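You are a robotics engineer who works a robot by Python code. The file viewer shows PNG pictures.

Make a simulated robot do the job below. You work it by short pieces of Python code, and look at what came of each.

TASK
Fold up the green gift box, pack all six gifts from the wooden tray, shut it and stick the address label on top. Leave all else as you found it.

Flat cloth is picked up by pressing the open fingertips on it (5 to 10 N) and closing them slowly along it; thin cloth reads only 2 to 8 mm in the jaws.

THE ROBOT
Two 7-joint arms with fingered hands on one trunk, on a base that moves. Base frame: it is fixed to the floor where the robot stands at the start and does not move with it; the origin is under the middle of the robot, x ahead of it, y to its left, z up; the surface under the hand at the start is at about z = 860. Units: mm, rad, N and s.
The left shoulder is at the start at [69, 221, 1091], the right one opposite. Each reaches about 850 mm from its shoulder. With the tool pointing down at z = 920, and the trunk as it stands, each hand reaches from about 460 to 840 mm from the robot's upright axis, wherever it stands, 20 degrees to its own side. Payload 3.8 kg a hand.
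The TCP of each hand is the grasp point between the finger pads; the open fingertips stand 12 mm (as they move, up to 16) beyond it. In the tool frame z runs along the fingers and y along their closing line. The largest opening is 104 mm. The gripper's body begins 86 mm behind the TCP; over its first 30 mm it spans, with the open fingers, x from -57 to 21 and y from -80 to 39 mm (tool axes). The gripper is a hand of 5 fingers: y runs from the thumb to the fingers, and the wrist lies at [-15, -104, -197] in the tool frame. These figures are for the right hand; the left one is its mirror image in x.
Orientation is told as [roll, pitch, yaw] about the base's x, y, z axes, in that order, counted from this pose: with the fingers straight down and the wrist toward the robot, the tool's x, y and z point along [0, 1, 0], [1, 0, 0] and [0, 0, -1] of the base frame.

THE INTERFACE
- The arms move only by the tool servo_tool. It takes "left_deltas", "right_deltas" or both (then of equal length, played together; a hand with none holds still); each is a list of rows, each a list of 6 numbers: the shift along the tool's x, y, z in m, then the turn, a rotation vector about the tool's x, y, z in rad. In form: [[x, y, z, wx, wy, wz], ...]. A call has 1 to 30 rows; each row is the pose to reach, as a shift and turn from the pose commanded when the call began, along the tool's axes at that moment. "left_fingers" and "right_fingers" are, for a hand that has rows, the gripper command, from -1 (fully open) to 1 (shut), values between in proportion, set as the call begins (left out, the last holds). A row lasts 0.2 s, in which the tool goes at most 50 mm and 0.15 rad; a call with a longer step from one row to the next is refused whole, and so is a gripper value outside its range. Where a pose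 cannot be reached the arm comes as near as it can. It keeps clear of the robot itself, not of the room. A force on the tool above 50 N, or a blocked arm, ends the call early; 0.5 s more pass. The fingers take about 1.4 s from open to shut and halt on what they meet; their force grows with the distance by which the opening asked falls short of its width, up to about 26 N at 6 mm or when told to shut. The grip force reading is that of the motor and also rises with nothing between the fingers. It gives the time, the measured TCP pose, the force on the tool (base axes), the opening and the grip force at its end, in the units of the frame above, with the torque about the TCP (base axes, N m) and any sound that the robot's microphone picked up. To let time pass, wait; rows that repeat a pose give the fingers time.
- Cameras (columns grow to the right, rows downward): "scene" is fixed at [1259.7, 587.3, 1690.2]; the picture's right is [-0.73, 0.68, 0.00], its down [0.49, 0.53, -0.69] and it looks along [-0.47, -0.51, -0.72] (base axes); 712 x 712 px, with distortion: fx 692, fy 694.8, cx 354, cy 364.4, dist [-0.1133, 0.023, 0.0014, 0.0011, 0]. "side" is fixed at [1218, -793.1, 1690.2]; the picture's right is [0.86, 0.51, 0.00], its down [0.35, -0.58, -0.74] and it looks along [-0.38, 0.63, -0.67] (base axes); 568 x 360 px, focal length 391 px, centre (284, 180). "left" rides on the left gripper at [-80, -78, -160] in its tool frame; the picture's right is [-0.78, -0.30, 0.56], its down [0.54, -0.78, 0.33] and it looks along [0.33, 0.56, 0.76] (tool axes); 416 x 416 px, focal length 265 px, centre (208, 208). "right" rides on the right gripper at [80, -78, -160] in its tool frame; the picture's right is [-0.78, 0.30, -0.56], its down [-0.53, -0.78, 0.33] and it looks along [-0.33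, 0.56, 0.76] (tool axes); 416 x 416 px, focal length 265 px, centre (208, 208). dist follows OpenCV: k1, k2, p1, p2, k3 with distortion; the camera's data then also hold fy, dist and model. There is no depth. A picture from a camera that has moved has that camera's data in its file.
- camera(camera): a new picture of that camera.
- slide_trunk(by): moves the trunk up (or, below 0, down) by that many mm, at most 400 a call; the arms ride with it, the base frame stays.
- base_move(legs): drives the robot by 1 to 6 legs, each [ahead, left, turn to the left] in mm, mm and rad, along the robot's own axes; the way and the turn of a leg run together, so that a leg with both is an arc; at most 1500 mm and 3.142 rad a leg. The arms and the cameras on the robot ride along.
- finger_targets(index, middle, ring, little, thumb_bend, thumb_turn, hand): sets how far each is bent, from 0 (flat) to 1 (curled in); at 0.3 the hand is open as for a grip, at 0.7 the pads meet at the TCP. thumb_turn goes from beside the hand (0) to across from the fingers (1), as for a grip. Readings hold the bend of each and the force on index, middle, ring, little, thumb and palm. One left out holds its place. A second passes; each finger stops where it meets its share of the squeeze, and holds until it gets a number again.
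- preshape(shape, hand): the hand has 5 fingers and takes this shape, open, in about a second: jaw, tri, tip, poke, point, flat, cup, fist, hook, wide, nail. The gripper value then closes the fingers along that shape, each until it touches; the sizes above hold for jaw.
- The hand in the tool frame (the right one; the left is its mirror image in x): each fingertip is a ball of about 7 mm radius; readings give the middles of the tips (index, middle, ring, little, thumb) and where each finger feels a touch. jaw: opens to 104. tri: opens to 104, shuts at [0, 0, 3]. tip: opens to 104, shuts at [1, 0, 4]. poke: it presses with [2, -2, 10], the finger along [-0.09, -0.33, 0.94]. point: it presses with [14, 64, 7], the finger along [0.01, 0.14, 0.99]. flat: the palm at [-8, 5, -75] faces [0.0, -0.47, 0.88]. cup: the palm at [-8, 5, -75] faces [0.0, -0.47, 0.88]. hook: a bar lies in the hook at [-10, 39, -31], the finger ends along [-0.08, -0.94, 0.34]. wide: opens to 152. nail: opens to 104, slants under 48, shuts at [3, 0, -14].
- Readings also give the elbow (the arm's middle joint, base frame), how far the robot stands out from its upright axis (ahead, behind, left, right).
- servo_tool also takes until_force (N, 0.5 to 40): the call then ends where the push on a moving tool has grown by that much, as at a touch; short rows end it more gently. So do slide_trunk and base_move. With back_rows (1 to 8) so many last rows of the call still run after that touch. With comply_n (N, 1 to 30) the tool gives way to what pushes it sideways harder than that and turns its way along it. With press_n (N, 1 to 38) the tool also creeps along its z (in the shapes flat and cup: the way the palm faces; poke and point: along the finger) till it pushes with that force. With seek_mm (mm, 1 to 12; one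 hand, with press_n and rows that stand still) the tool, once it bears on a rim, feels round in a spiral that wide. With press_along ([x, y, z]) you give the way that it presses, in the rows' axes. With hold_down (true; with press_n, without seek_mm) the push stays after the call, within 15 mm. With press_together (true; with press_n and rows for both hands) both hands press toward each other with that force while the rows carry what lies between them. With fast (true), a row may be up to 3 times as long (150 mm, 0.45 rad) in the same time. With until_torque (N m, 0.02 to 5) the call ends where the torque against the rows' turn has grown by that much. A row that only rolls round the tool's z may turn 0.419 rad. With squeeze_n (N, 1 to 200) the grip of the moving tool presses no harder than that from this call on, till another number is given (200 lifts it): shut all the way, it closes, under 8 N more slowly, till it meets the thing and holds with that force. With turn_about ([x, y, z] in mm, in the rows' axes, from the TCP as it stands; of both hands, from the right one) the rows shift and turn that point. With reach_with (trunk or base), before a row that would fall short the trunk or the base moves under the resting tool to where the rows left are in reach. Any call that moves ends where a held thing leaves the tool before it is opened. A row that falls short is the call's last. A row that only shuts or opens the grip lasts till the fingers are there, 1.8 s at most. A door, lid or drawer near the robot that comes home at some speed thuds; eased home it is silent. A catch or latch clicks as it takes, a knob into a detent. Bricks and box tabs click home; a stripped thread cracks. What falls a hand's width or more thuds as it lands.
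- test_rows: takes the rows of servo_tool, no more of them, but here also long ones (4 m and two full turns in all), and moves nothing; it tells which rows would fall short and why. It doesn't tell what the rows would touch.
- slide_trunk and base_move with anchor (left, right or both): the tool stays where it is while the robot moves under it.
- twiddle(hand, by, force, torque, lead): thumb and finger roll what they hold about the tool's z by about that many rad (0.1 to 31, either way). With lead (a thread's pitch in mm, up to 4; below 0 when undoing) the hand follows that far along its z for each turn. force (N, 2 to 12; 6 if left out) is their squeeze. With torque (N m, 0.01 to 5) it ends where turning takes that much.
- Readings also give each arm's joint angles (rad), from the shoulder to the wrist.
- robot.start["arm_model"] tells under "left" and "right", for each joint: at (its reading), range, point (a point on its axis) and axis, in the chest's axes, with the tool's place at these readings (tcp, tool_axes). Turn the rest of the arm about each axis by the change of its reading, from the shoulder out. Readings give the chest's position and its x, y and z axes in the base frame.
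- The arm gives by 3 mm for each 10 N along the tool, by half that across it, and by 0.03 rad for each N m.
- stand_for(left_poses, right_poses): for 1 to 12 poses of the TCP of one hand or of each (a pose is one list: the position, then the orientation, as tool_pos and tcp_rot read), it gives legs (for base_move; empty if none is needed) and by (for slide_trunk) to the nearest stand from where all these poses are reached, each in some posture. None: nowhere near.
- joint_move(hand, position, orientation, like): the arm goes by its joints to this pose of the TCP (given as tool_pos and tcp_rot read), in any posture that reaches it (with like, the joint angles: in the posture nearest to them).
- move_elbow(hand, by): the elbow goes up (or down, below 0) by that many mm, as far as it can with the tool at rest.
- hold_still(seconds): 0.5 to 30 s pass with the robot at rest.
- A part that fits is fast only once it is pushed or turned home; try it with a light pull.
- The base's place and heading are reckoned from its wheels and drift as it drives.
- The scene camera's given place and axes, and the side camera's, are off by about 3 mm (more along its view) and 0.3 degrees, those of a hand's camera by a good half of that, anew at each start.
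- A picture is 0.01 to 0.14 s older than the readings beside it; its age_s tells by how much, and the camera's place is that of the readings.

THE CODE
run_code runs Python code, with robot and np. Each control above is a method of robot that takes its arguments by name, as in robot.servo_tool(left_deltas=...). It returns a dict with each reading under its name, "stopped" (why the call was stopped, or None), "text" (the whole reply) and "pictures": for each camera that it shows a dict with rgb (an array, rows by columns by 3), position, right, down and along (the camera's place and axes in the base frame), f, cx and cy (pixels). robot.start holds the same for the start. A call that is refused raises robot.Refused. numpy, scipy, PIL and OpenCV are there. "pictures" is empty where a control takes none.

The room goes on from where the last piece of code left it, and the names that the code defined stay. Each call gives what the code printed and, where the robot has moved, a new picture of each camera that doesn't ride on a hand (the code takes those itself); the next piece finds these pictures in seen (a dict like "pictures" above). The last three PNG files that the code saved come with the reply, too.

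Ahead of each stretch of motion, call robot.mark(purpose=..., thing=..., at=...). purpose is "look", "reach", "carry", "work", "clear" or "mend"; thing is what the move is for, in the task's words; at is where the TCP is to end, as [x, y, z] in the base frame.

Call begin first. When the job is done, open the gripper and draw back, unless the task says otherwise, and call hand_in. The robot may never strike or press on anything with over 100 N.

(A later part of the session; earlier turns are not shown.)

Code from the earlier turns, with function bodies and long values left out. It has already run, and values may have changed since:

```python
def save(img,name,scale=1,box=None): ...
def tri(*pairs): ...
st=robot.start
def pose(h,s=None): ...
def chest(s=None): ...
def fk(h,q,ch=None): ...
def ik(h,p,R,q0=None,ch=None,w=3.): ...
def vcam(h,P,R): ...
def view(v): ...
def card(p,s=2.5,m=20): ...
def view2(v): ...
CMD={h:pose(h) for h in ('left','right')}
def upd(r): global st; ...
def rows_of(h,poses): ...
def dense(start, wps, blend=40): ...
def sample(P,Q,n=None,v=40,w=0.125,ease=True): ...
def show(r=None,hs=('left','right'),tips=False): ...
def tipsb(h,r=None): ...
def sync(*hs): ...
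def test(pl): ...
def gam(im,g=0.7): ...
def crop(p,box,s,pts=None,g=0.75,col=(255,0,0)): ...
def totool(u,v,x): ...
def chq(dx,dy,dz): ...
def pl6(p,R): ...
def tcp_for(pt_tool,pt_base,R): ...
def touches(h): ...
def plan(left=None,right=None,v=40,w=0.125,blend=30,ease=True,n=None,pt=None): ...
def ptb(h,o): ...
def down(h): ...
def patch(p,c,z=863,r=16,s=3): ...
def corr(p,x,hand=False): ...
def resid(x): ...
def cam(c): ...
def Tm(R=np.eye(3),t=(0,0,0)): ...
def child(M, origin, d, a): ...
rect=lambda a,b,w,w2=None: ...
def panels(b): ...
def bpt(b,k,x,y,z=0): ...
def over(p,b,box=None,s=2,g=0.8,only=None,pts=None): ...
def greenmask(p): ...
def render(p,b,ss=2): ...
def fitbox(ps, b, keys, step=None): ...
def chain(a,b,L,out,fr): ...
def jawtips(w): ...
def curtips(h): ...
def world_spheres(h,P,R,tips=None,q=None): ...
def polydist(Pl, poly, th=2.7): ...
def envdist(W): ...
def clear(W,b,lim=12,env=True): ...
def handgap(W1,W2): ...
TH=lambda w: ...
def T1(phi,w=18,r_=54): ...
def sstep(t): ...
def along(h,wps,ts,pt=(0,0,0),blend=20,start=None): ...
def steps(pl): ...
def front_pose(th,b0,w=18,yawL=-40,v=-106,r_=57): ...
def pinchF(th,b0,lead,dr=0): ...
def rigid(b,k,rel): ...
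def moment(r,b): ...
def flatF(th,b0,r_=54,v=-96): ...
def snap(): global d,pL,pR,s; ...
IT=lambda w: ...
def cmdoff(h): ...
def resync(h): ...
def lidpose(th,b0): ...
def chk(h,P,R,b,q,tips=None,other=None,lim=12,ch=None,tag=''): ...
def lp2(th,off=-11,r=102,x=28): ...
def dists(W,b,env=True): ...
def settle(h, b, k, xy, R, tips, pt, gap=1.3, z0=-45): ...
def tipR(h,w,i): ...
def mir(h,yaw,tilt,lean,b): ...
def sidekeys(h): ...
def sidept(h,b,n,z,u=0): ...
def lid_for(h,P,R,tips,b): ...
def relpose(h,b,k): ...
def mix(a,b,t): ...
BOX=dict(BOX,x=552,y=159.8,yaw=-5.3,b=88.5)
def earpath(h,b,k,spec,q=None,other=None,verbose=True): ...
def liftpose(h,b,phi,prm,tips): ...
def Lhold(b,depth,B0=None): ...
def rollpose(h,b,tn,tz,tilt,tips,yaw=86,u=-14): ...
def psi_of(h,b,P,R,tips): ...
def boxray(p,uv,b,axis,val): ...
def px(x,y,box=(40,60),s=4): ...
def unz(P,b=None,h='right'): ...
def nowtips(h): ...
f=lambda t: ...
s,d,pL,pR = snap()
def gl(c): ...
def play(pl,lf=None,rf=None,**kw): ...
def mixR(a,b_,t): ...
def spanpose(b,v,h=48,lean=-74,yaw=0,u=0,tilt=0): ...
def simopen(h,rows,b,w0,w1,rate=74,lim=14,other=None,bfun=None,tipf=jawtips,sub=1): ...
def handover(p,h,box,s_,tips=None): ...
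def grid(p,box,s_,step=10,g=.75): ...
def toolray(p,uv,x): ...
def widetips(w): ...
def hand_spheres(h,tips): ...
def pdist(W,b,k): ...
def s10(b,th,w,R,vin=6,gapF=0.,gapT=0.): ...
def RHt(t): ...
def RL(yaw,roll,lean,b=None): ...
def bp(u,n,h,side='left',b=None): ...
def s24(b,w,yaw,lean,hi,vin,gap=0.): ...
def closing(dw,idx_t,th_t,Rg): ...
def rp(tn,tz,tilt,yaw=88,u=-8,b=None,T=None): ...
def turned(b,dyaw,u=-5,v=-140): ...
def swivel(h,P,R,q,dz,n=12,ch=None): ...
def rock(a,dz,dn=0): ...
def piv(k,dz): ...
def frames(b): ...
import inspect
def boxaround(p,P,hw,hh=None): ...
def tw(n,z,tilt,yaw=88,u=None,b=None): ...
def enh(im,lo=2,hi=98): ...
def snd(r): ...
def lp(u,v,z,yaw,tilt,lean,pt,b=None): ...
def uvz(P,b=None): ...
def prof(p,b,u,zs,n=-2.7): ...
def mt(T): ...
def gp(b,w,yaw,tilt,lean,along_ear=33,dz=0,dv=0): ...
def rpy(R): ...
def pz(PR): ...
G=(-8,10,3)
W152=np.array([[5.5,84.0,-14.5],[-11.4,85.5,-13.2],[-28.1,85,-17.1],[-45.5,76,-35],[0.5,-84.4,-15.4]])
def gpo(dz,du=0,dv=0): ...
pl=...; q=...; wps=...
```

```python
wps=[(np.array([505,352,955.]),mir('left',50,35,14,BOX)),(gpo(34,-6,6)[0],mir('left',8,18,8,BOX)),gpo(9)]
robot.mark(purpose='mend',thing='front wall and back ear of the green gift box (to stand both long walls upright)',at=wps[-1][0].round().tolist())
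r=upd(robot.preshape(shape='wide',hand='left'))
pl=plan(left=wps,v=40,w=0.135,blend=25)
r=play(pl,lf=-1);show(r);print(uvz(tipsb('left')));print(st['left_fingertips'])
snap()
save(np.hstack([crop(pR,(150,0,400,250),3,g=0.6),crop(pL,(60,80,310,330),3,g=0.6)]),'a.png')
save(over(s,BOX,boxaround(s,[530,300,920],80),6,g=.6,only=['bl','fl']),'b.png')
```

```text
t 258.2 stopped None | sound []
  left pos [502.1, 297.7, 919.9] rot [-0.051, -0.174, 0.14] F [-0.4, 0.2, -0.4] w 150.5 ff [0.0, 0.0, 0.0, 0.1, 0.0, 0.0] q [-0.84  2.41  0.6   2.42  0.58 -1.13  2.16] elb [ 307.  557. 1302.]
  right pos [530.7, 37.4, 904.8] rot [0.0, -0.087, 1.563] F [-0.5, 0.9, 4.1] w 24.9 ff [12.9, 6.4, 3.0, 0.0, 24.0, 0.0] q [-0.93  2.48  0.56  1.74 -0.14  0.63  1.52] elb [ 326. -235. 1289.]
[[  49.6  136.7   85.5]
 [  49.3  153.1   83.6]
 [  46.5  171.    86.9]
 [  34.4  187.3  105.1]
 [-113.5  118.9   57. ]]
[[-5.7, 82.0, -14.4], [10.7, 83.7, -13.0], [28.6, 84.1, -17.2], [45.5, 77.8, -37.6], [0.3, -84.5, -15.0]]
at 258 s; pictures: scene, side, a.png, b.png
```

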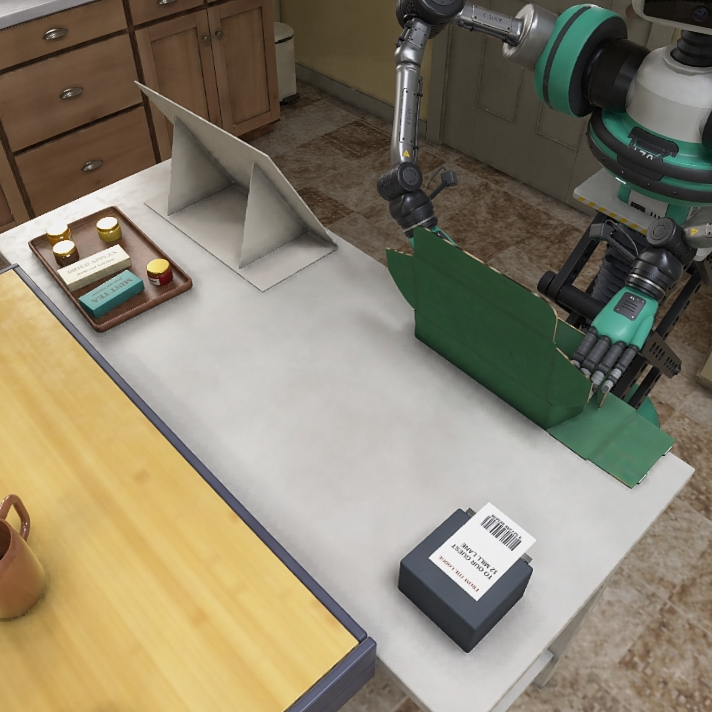

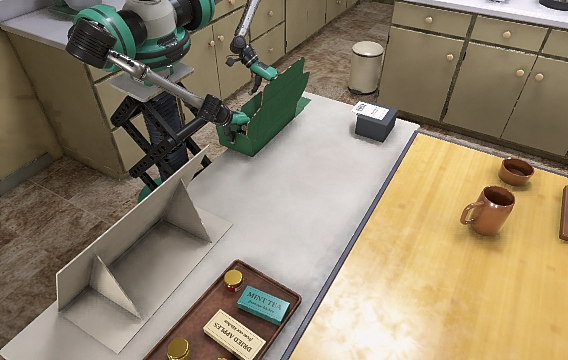

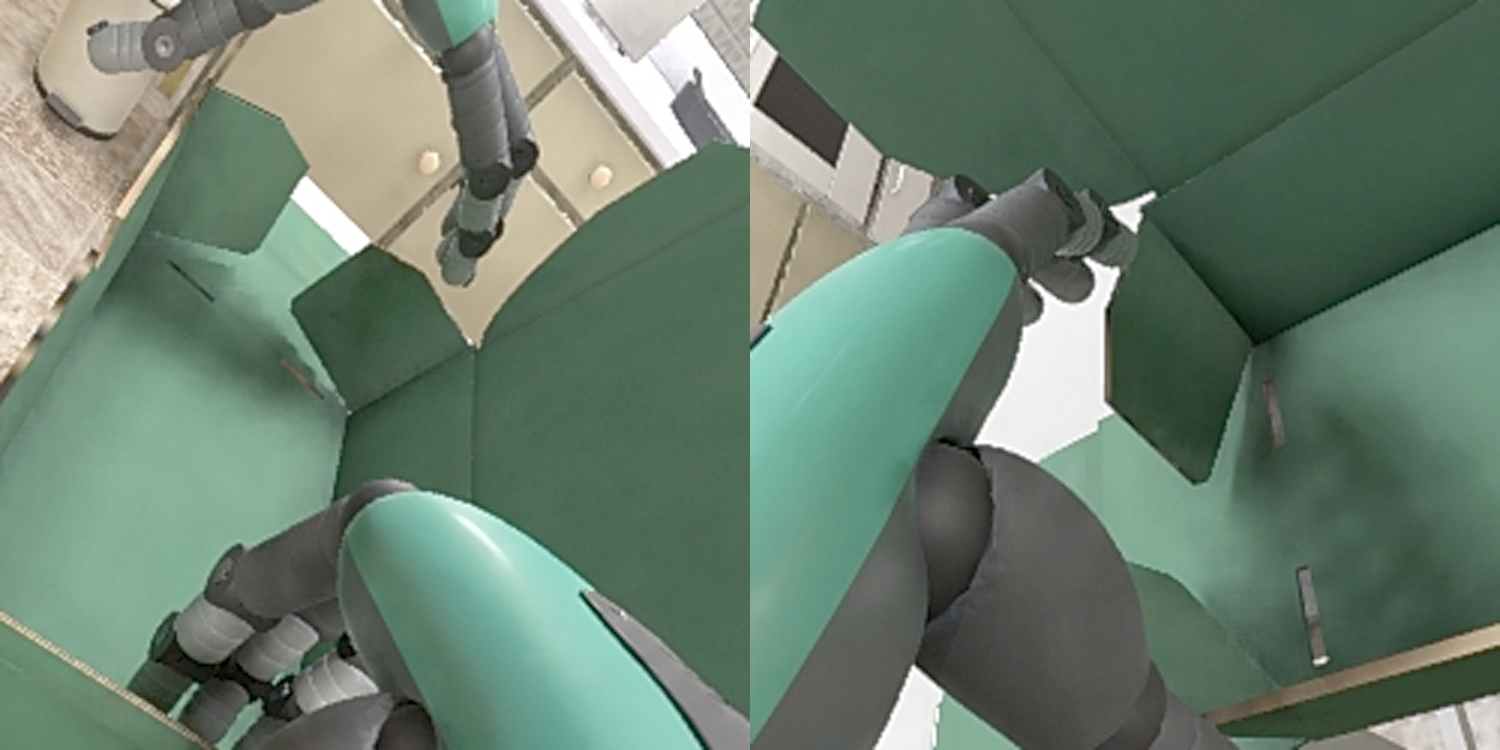

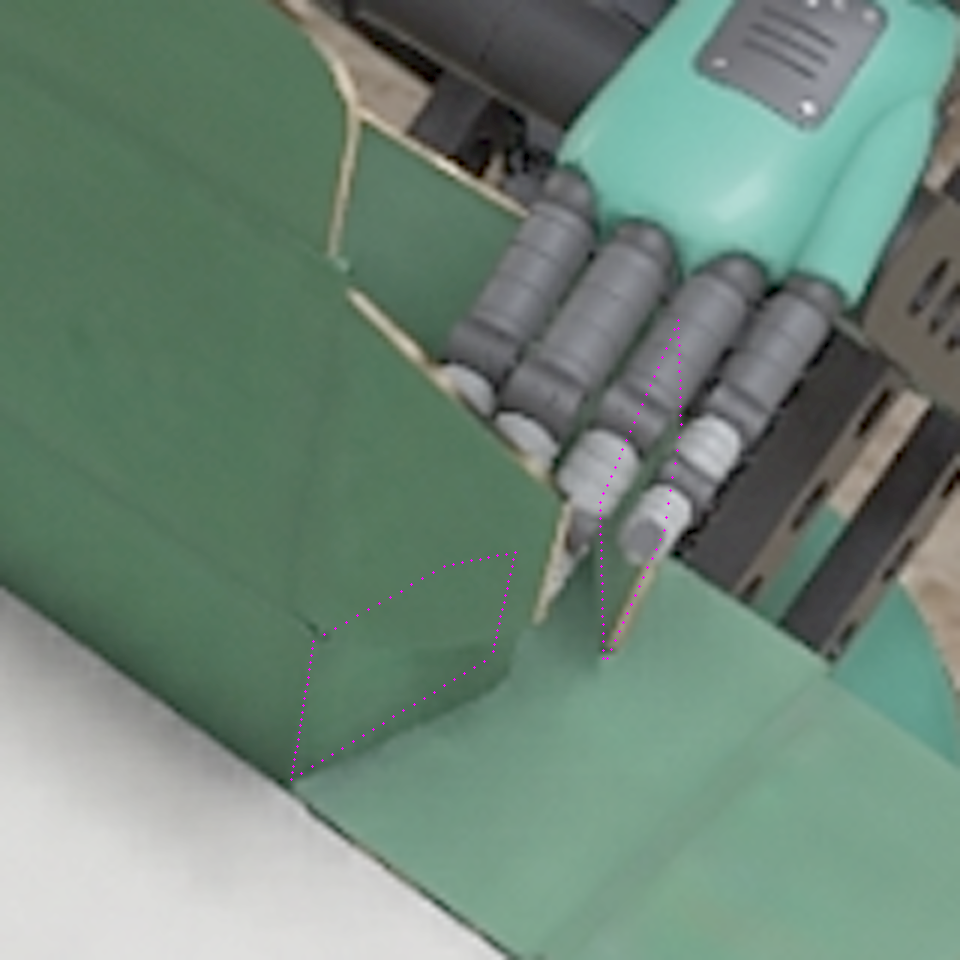

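```python
B6=fitbox([pL],BOX,['x','y','bl','b'])
print(uvz(bpt(B6,'bl',35,-66.3,-1.2)),uvz(tipsb('left')[:2]))
save(over(pL,B6,(120,110,280,270),6,g=0.6,pts=tipsb('left')[:4]),'a.png')
pk_L=np.array([60+(1110-750)/3,80+312/3]);pk_R=np.array([150+417/3,0+268/3])
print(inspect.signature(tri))
```

```text
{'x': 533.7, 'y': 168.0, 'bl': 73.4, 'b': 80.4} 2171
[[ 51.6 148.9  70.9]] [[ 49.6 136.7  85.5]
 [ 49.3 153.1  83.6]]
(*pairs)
at 258 s; pictures: a.png
```

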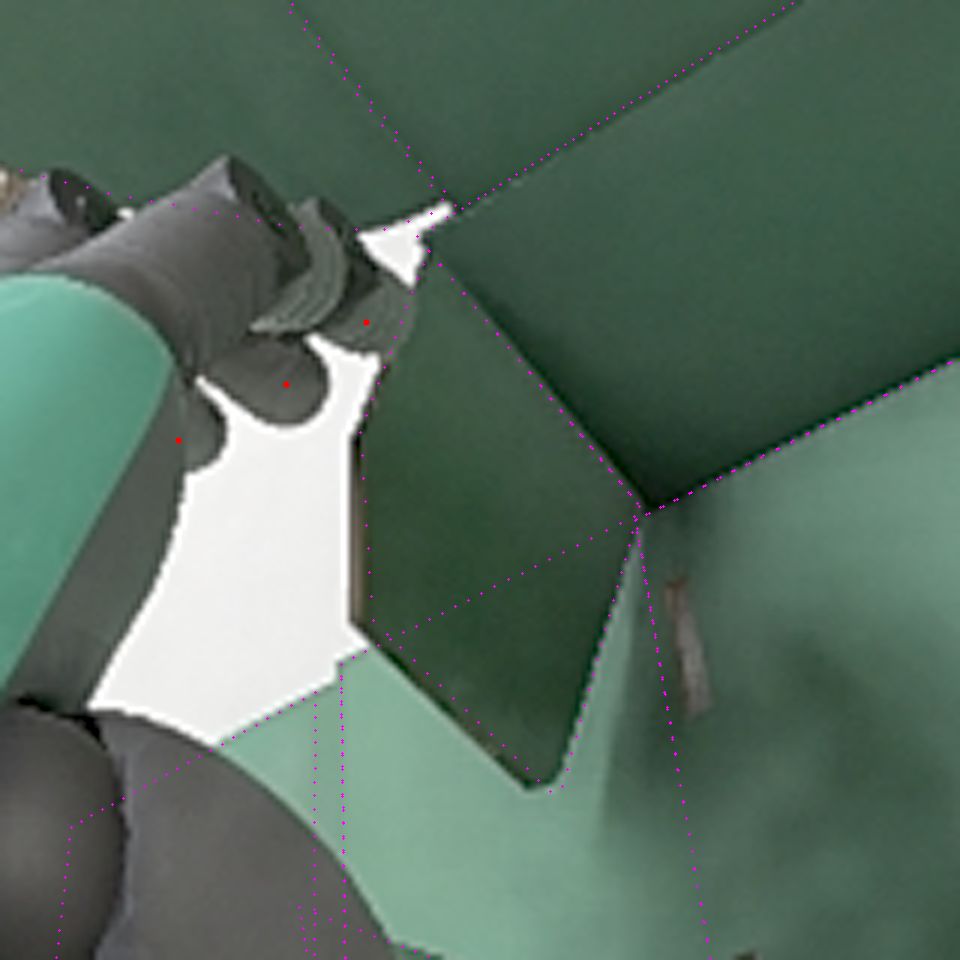

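```python
P,R=CMD['left'];off=pose('left')[0]-P;print(off)
tgt=P+np.array([3,-3.3,0])
pl={'left':[(P+np.array([3,-3.3,-2.5]),R),(tgt+[0,0,-6],R),(tgt+[-.5,0,-9],R),(tgt+[-1.5,0,-12],R)]}
robot.mark(purpose='mend',thing='back ear of the green gift box (to stand both long walls upright)',at=pl['left'][-1][0].round().tolist())
r=play(pl,until_force=2.5);show(r);print(uvz(tipsb('left')));touches('left');print(resync('left'),resync('right'))
snap()
save(np.hstack([crop(pR,(150,0,400,250),3,g=0.6),crop(pL,(120,110,280,270),750/160,g=0.6)]),'a.png')
```

```text
[-0.52 -0.17 -0.57]
t 259.3 stopped None | sound []
  left pos [503.7, 294.6, 908.8] rot [-0.051, -0.178, 0.137] F [-0.2, 0.4, 2.7] w 151.2 ff [0.0, 1.9, 0.0, 0.0, 0.1, 0.0] q [-0.88  2.43  0.61  2.4   0.55 -1.13  2.18] elb [ 320.  551. 1294.]
  right pos [530.7, 37.4, 904.8] rot [0.0, -0.087, 1.561] F [0.2, 1.4, 3.2] w 24.6 ff [12.9, 6.4, 2.9, 0.0, 23.7, 0.0] q [-0.93  2.48  0.56  1.74 -0.14  0.63  1.52] elb [ 328. -235. 1287.]
[[  51.2  133.3   74.8]
 [  52.9  149.7   73.1]
 [  48.1  167.6   76.2]
 [  36.   184.    94.3]
 [-112.   116.    45.6]]
touch raw [None, [11.4, 83.9, -7.7], None, None, None]
  finger 1 base [582.6 317.4 930.7] from tip (tool) [ 1.  -1.8  5.2] d 5.6
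[ 0.3 -0.2 -0.4] [ 0.6  0.5 -1. ]
at 259 s; pictures: scene, side, a.png
```

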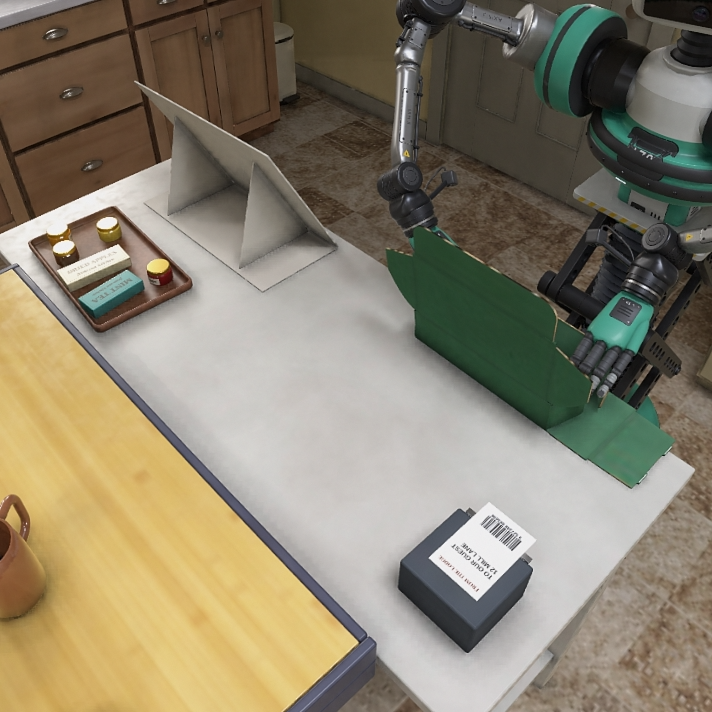

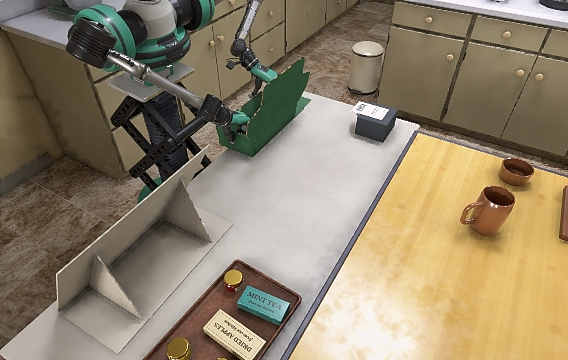

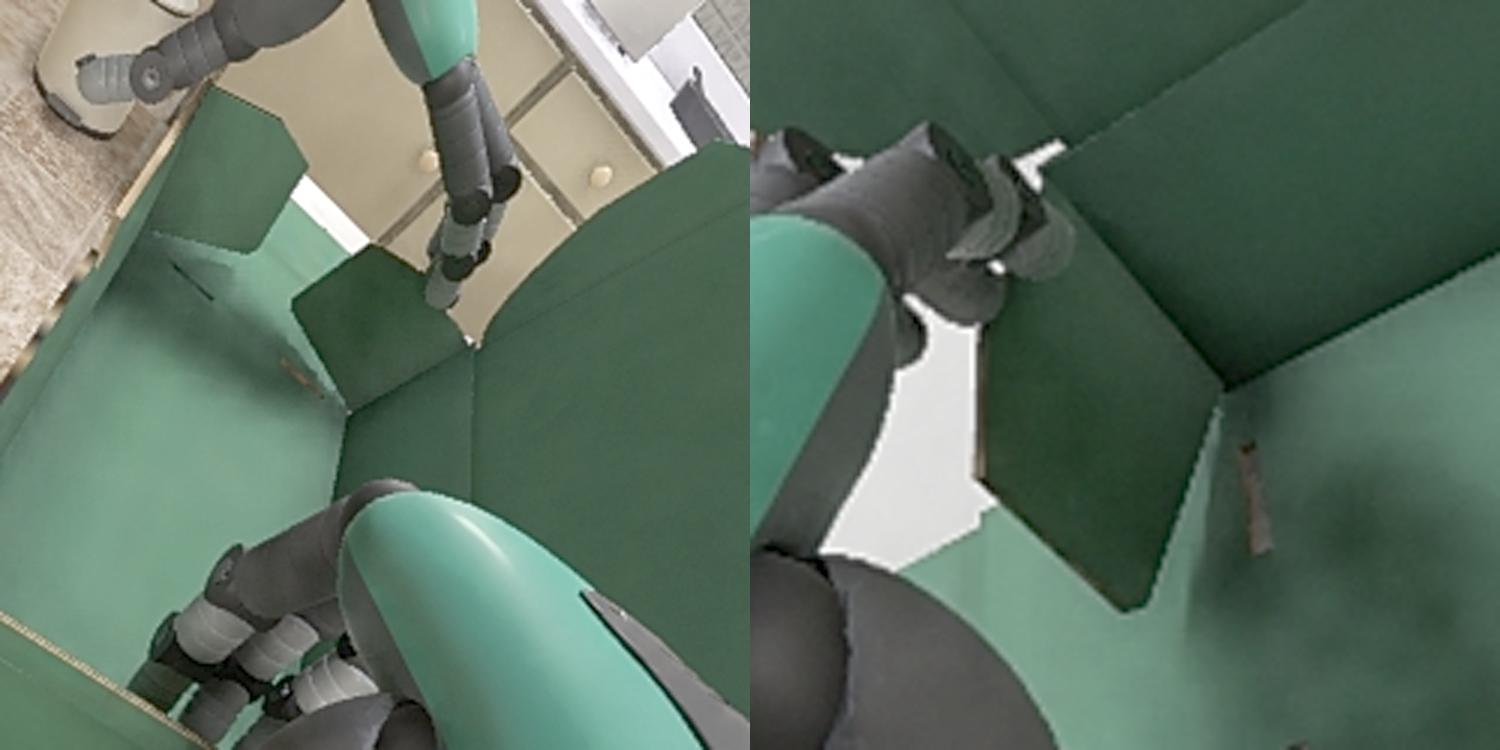

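```python
Pl,Rl=CMD['left'];Pr,Rr=CMD['right']
ts=[.5,1,1,1]
pl={'left':[(Pl+np.array([0,0,-2.5])*t,Rl) for t in ts],'right':[(Pr+np.array([0,5.0,0])*t,Rr) for t in ts]}
robot.mark(purpose='work',thing='front and back wall of the green gift box',at=pl['left'][-1][0].round().tolist())
r=play(pl,lf=1-126/76,rf=1-33/52);print(snd(r));show(r);print(uvz(tipsb('left')));print(unz(tipsb('right'),BOX));touches('left')
snap()
B6=fitbox([s,d,pR],dict(BOX,b=88,f=88),['x','y','yaw','b','f'])
save(np.hstack([crop(pR,(50,0,350,300),3,g=0.6),crop(pL,(100,100,400,400),3,g=0.6)]),'a.png')
```

```text
['left_mean force: [-1.93, 1.16, 10.86]', 'right_mean force: [0.22, -1.19, 2.44]']
t 260.6 stopped None | sound []
  left pos [504.6, 294.3, 912.0] rot [-0.049, -0.206, 0.141] F [-1.4, 0.8, 10.9] w 132.6 ff [0.1, 10.6, 0.0, 0.0, 0.0, 0.0] q [-0.89  2.44  0.61  2.4   0.51 -1.16  2.21] elb [ 318.  546. 1291.]
  right pos [529.2, 41.3, 903.7] rot [-0.001, -0.087, 1.56] F [0.6, -1.7, 1.4] w 35.5 ff [0.8, 0.0, 0.2, 0.1, 1.7, 0.0] q [-0.94  2.5   0.56  1.74 -0.14  0.62  1.52] elb [ 330. -235. 1290.]
[[ 39.  130.9  64.7]
 [ 49.4 150.2  74.1]
 [ 36.8 163.7  68.2]
 [ 26.1 177.9  84. ]
 [-95.6 116.9  40.7]]
[[-5.6 39.2 38.7]
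 [11.2 40.1 39.7]
 [26.9 36.5 43.1]
 [43.3 34.4 54.1]
 [ 0.4 -9.6 35.2]]
touch raw [None, [10.0, 83.3, -2.8], None, None, None]
  finger 1 base [583.4 315.7 931.3] from tip (tool) [-1.7  1.8  6.4] d 6.9
{'x': 529.4, 'y': 166.3, 'yaw': 0.1, 'b': 82.6, 'f': 87.2} 4092
at 261 s; pictures: scene, side, a.png
```

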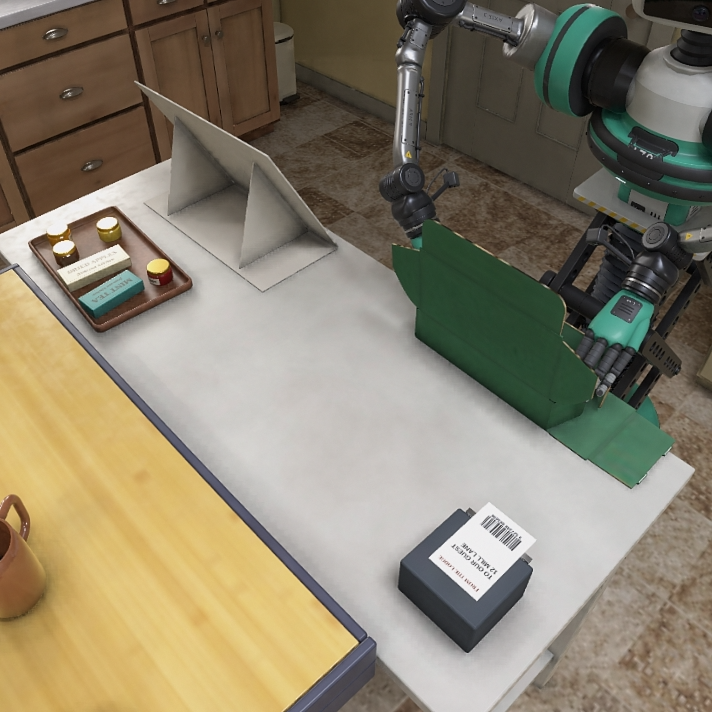

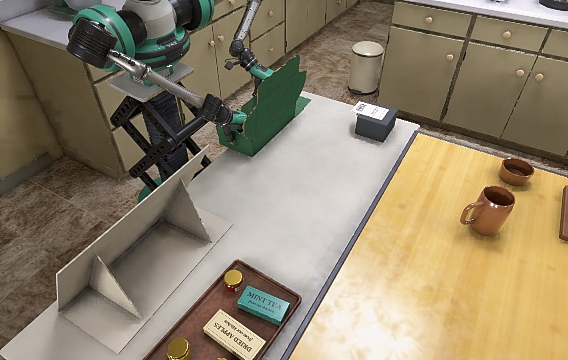

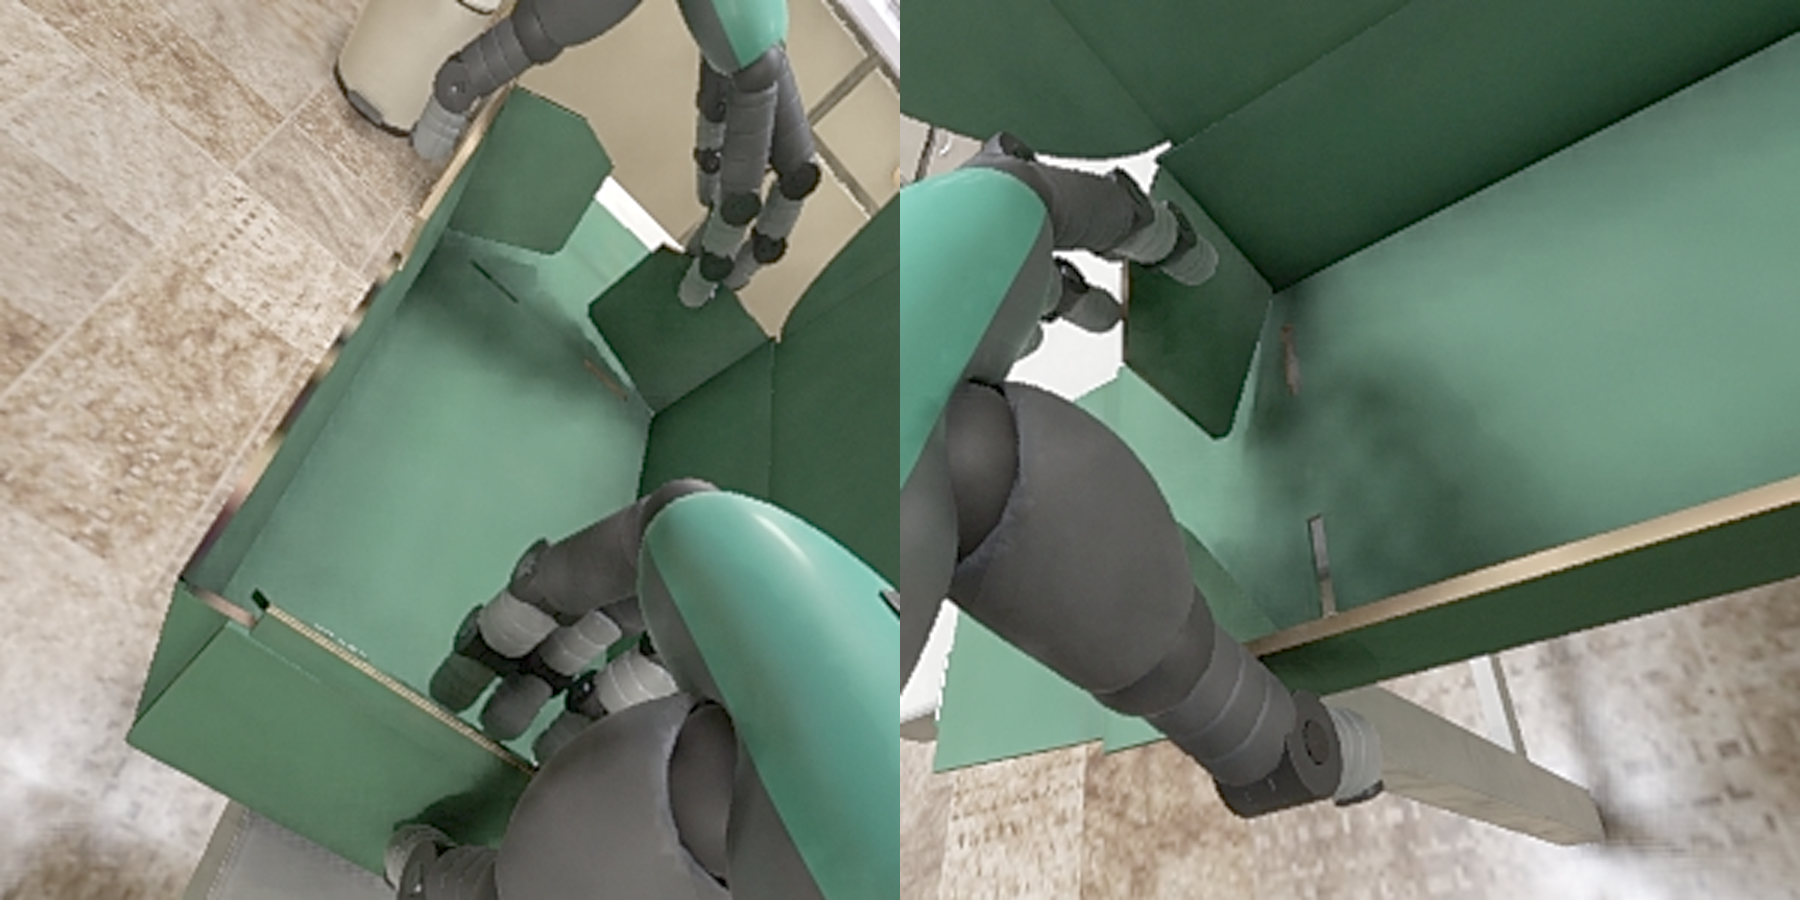

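```python
Pl,Rl=CMD['left']
ts=[.35,.7,1,1,1,1]
pl={'left':[(Pl+np.array([-9,0,-2.5])*t,Rl) for t in ts]}
robot.mark(purpose='work',thing='front and back wall of the green gift box',at=pl['left'][-1][0].round().tolist())
r=play(pl,lf=1-88/76,squeeze_n=7);print(snd(r));show(r);print(uvz(tipsb('left')));print(unz(tipsb('right'),BOX));touches('left')
snap()
B6=fitbox([s,d,pR],dict(BOX,b=88,f=88),['x','y','yaw','b','f'])
save(np.hstack([crop(pR,(50,0,350,300),3,g=0.6),crop(pL,(100,100,400,400),3,g=0.6)]),'a.png')
```

```text
['left_mean force: [-0.39, 0.78, 17.37]', 'right_mean force: [-0.3, -0.56, 2.15]']
t 262.6 stopped None | sound []
  left pos [497.4, 293.8, 914.0] rot [-0.05, -0.231, 0.138] F [-0.4, 0.8, 18.5] w 97.3 ff [0.0, 17.7, 0.0, 0.0, 0.1, 0.1] q [-0.9   2.43  0.6   2.43  0.47 -1.21  2.23] elb [ 316.  547. 1292.]
  right pos [530.3, 41.8, 903.9] rot [-0.003, -0.087, 1.56] F [-0.3, -1.1, 1.0] w 32.5 ff [0.8, 0.1, 0.4, 0.1, 1.1, 0.0] q [-0.94  2.5   0.56  1.74 -0.14  0.62  1.52] elb [ 330. -235. 1290.]
[[ 17.9 128.1  58.3]
 [ 38.1 147.8  70.8]
 [ 13.4 160.8  59.9]
 [  3.3 174.5  74.9]
 [-91.5 116.6  36.3]]
[[-4.7 38.1 39.1]
 [12.1 38.8 38.6]
 [29.6 35.4 43.6]
 [44.6 33.8 55.6]
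 [ 1.5 -9.1 35.4]]
touch raw [None, [7.8, 79.5, 3.9], None, None, None]
  finger 1 base [574.  312.1 928. ] from tip (tool) [-3.1  3.3  6.9] d 8.3
{'x': 532.2, 'y': 166.7, 'yaw': -0.0, 'b': 89.8, 'f': 87.2} 3932
at 263 s; pictures: scene, side, a.png
```

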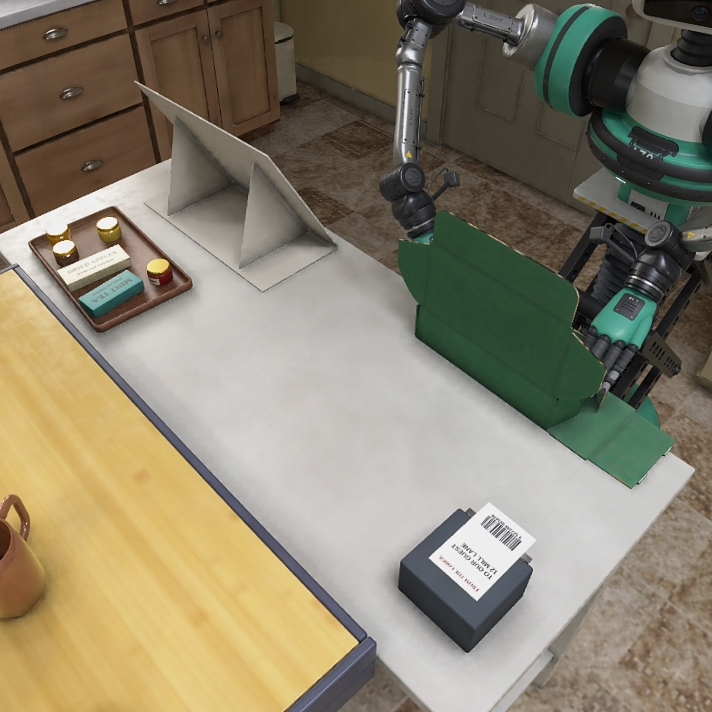

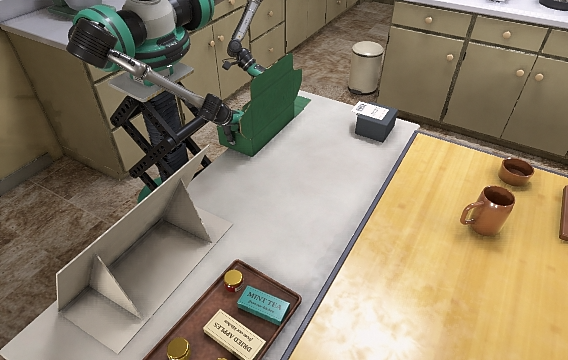

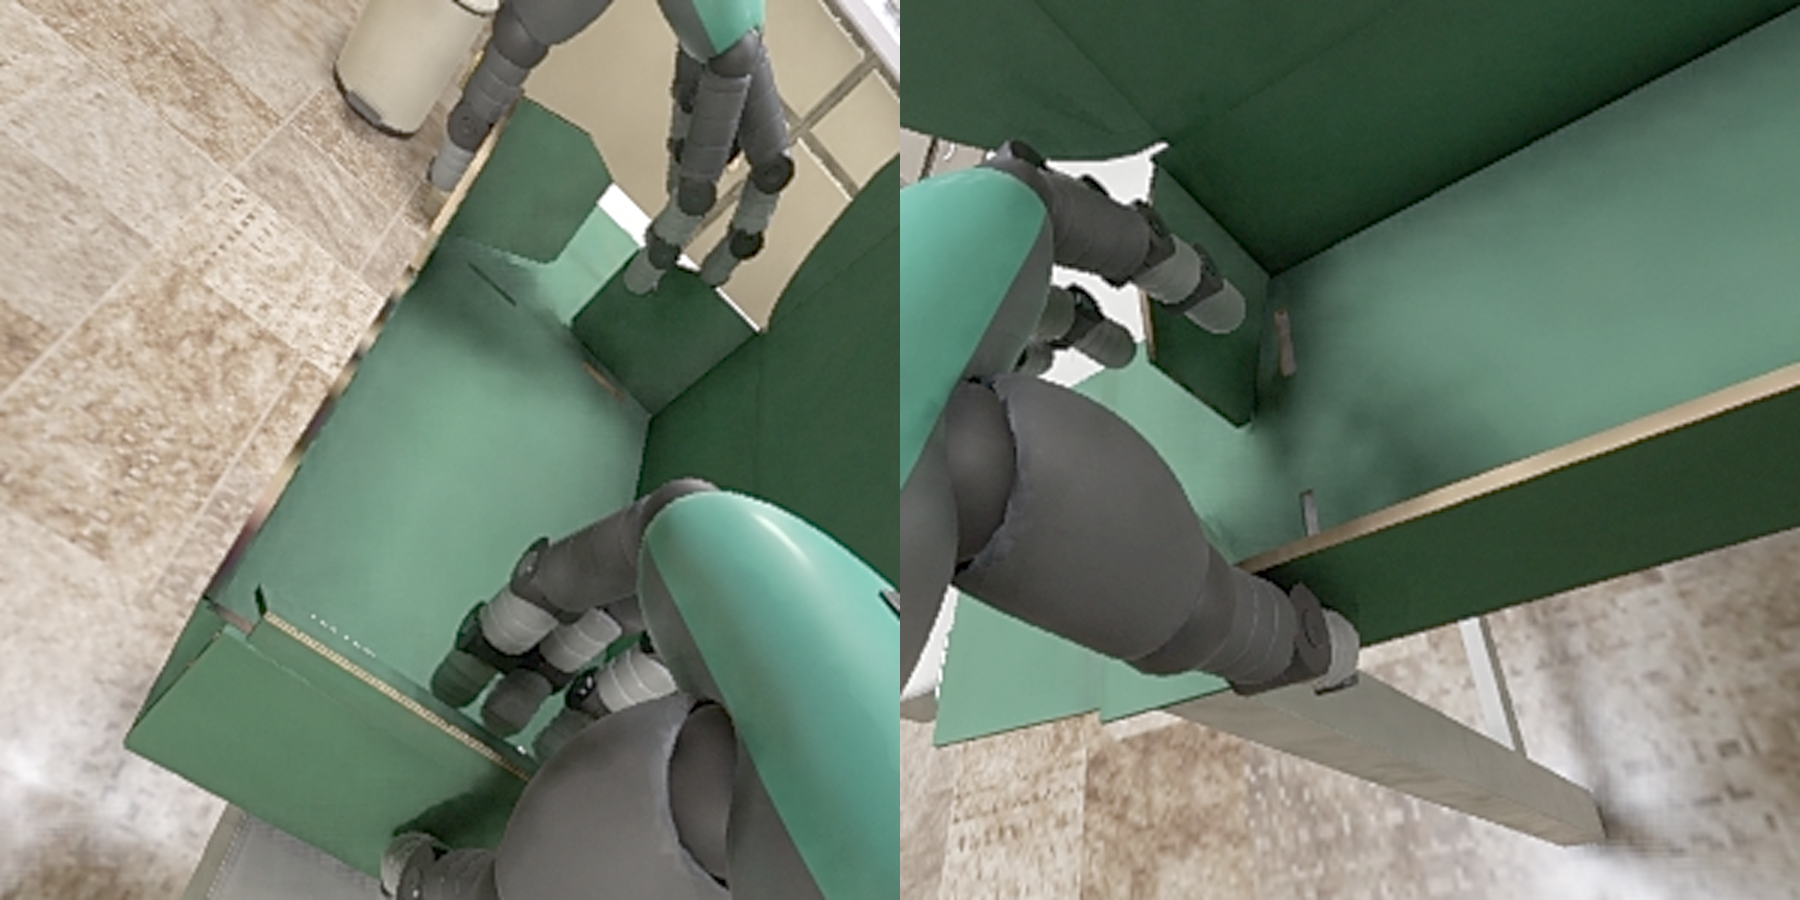

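```python
Pl,Rl=CMD['left']
pl={'left':[(Pl+np.array([0.3,0,1.2])*t,Rl) for t in [1,1]]}
r=play(pl,lf=1-79/76);show(r,('left',));print(uvz(tipsb('left')));touches('left')
snap()
B6=fitbox([s,d,pR],dict(B6,b=90,f=89),['x','y','yaw','b','f'])
save(np.hstack([crop(pR,(80,150,230,300),5,g=0.6),crop(pL,(100,100,400,400),2.5,g=0.6)]),'a.png')
```

```text
t 263.7 stopped None | sound []
  left pos [496.0, 293.8, 911.2] rot [-0.049, -0.218, 0.137] F [-1.2, 0.6, 12.2] w 99.9 ff [0.0, 13.9, 0.0, 0.0, 1.7, 0.1] q [-0.9   2.43  0.6   2.43  0.48 -1.2   2.22] elb [ 318.  549. 1290.]
[[ 12.4 126.4  53.5]
 [ 38.  147.9  71.3]
 [ 13.3 161.8  57.1]
 [  7.7 176.5  73.7]
 [-76.8 119.1  34.1]]
touch raw [None, [7.9, 81.9, 0.8], None, None, [-0.6, -37.8, 5.6]]
  finger 1 base [574.4 312.5 927.8] from tip (tool) [-2.9  3.8  7.7] d 9.1
  finger 4 base [460.8 288.1 897.6] from tip (tool) [0.3 7.1 1.1] d 7.2
{'x': 532.8, 'y': 166.8, 'yaw': 0.0, 'b': 90.1, 'f': 88.5} 4103
at 264 s; pictures: scene, side, a.png
```

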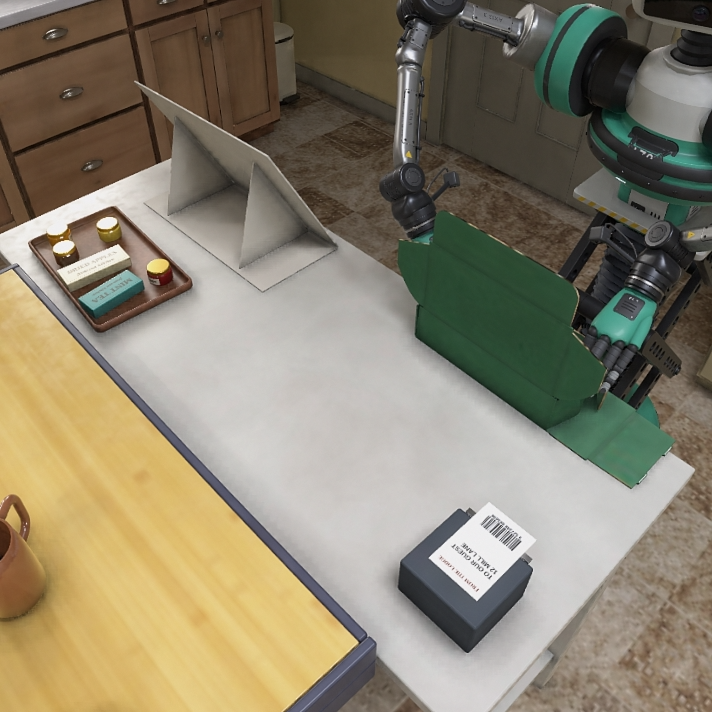

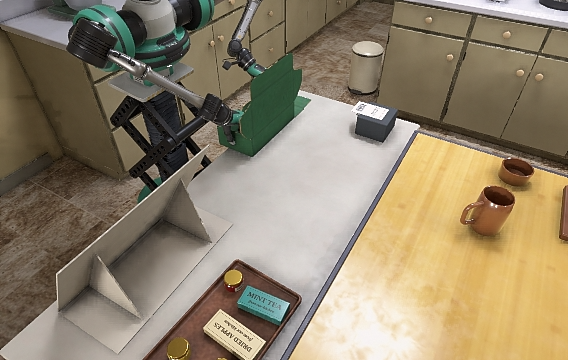

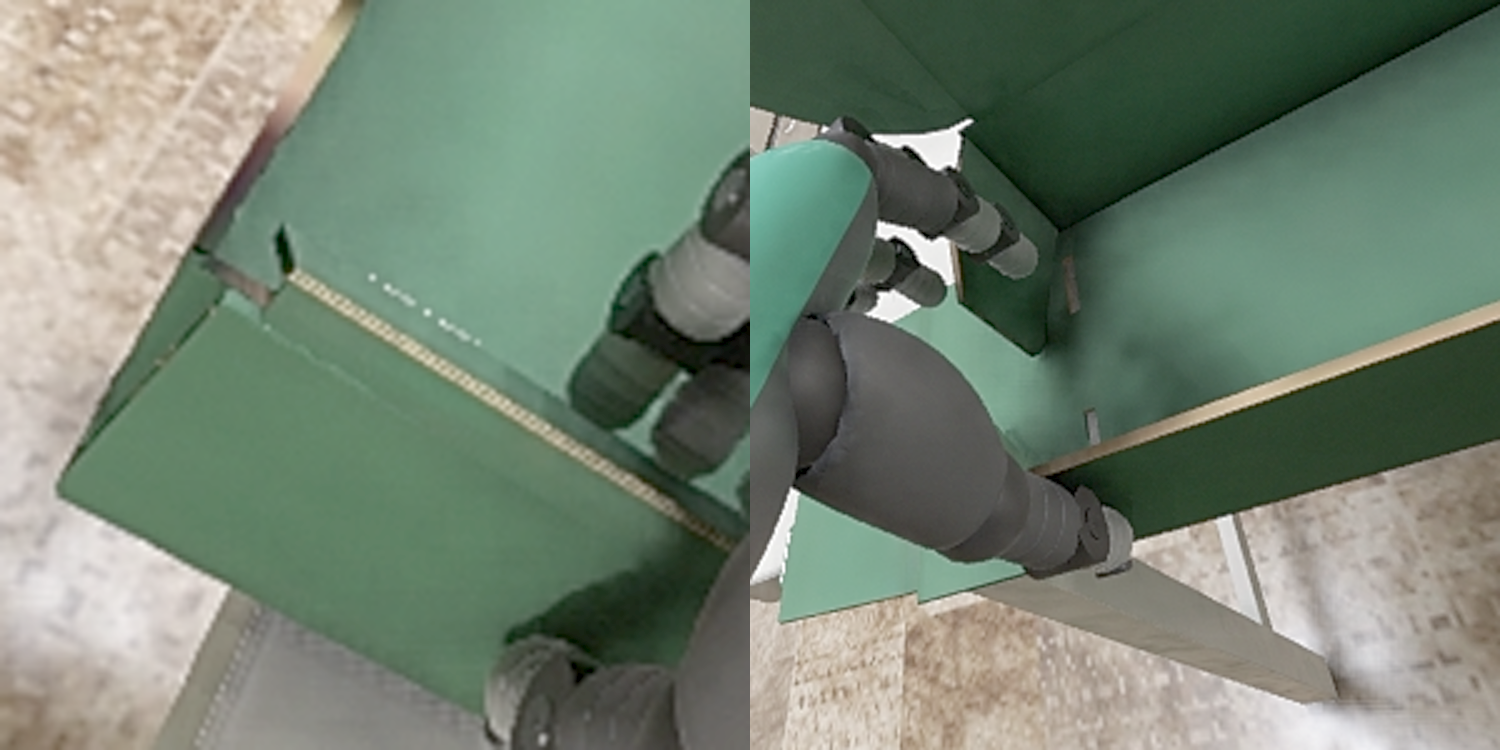

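```python
resync('right');P,R=CMD['right']
ts=[.25,.5,.75,1,1,1]
pl={'right':[(P+np.array([0,-8.5*t,0]),R) for t in ts]}
robot.mark(purpose='work',thing='right inner side wall of the green gift box',at=pl['right'][-1][0].round().tolist())
r=play(pl,rf=1,squeeze_n=7.9)
print(snd(r));show(r);print(st['right_fingertips']);print(unz(tipsb('right'),B6))
snap()
save(np.hstack([crop(pR,(80,130,280,330),4,g=0.6),crop(pL,(100,100,400,400),800/300,g=0.6)]),'a.png')
```

```text
['left_mean force: [-1.81, 0.15, 13.36]', 'right_mean force: [-0.12, 0.45, -0.18]']
t 265.4 stopped None | sound []
  left pos [496.2, 294.0, 911.2] rot [-0.049, -0.216, 0.137] F [-2.1, -0.1, 13.7] w 99.9 ff [0.1, 13.8, 0.0, 0.0, 1.6, 0.0] q [-0.9   2.43  0.6   2.43  0.48 -1.19  2.22] elb [ 318.  549. 1290.]
  right pos [531.5, 34.2, 903.0] rot [-0.003, -0.087, 1.56] F [-0.8, -0.2, 0.6] w 22.8 ff [2.9, 0.6, 0.1, 0.1, 3.8, 0.0] q [-0.93  2.48  0.55  1.73 -0.14  0.63  1.51] elb [ 327. -237. 1288.]
[[5.9, 18.2, 4.7], [-10.5, 19.0, 2.9], [-27.8, 18.9, -1.9], [-42.3, 17.3, -12.3], [0.1, -13.1, 2.4]]
[[-7.  25.5 36.9]
 [ 9.4 26.  38.8]
 [26.7 25.3 43.6]
 [41.1 22.6 53.9]
 [-1.5 -5.9 36.5]]
at 265 s; pictures: scene, side, a.png
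```

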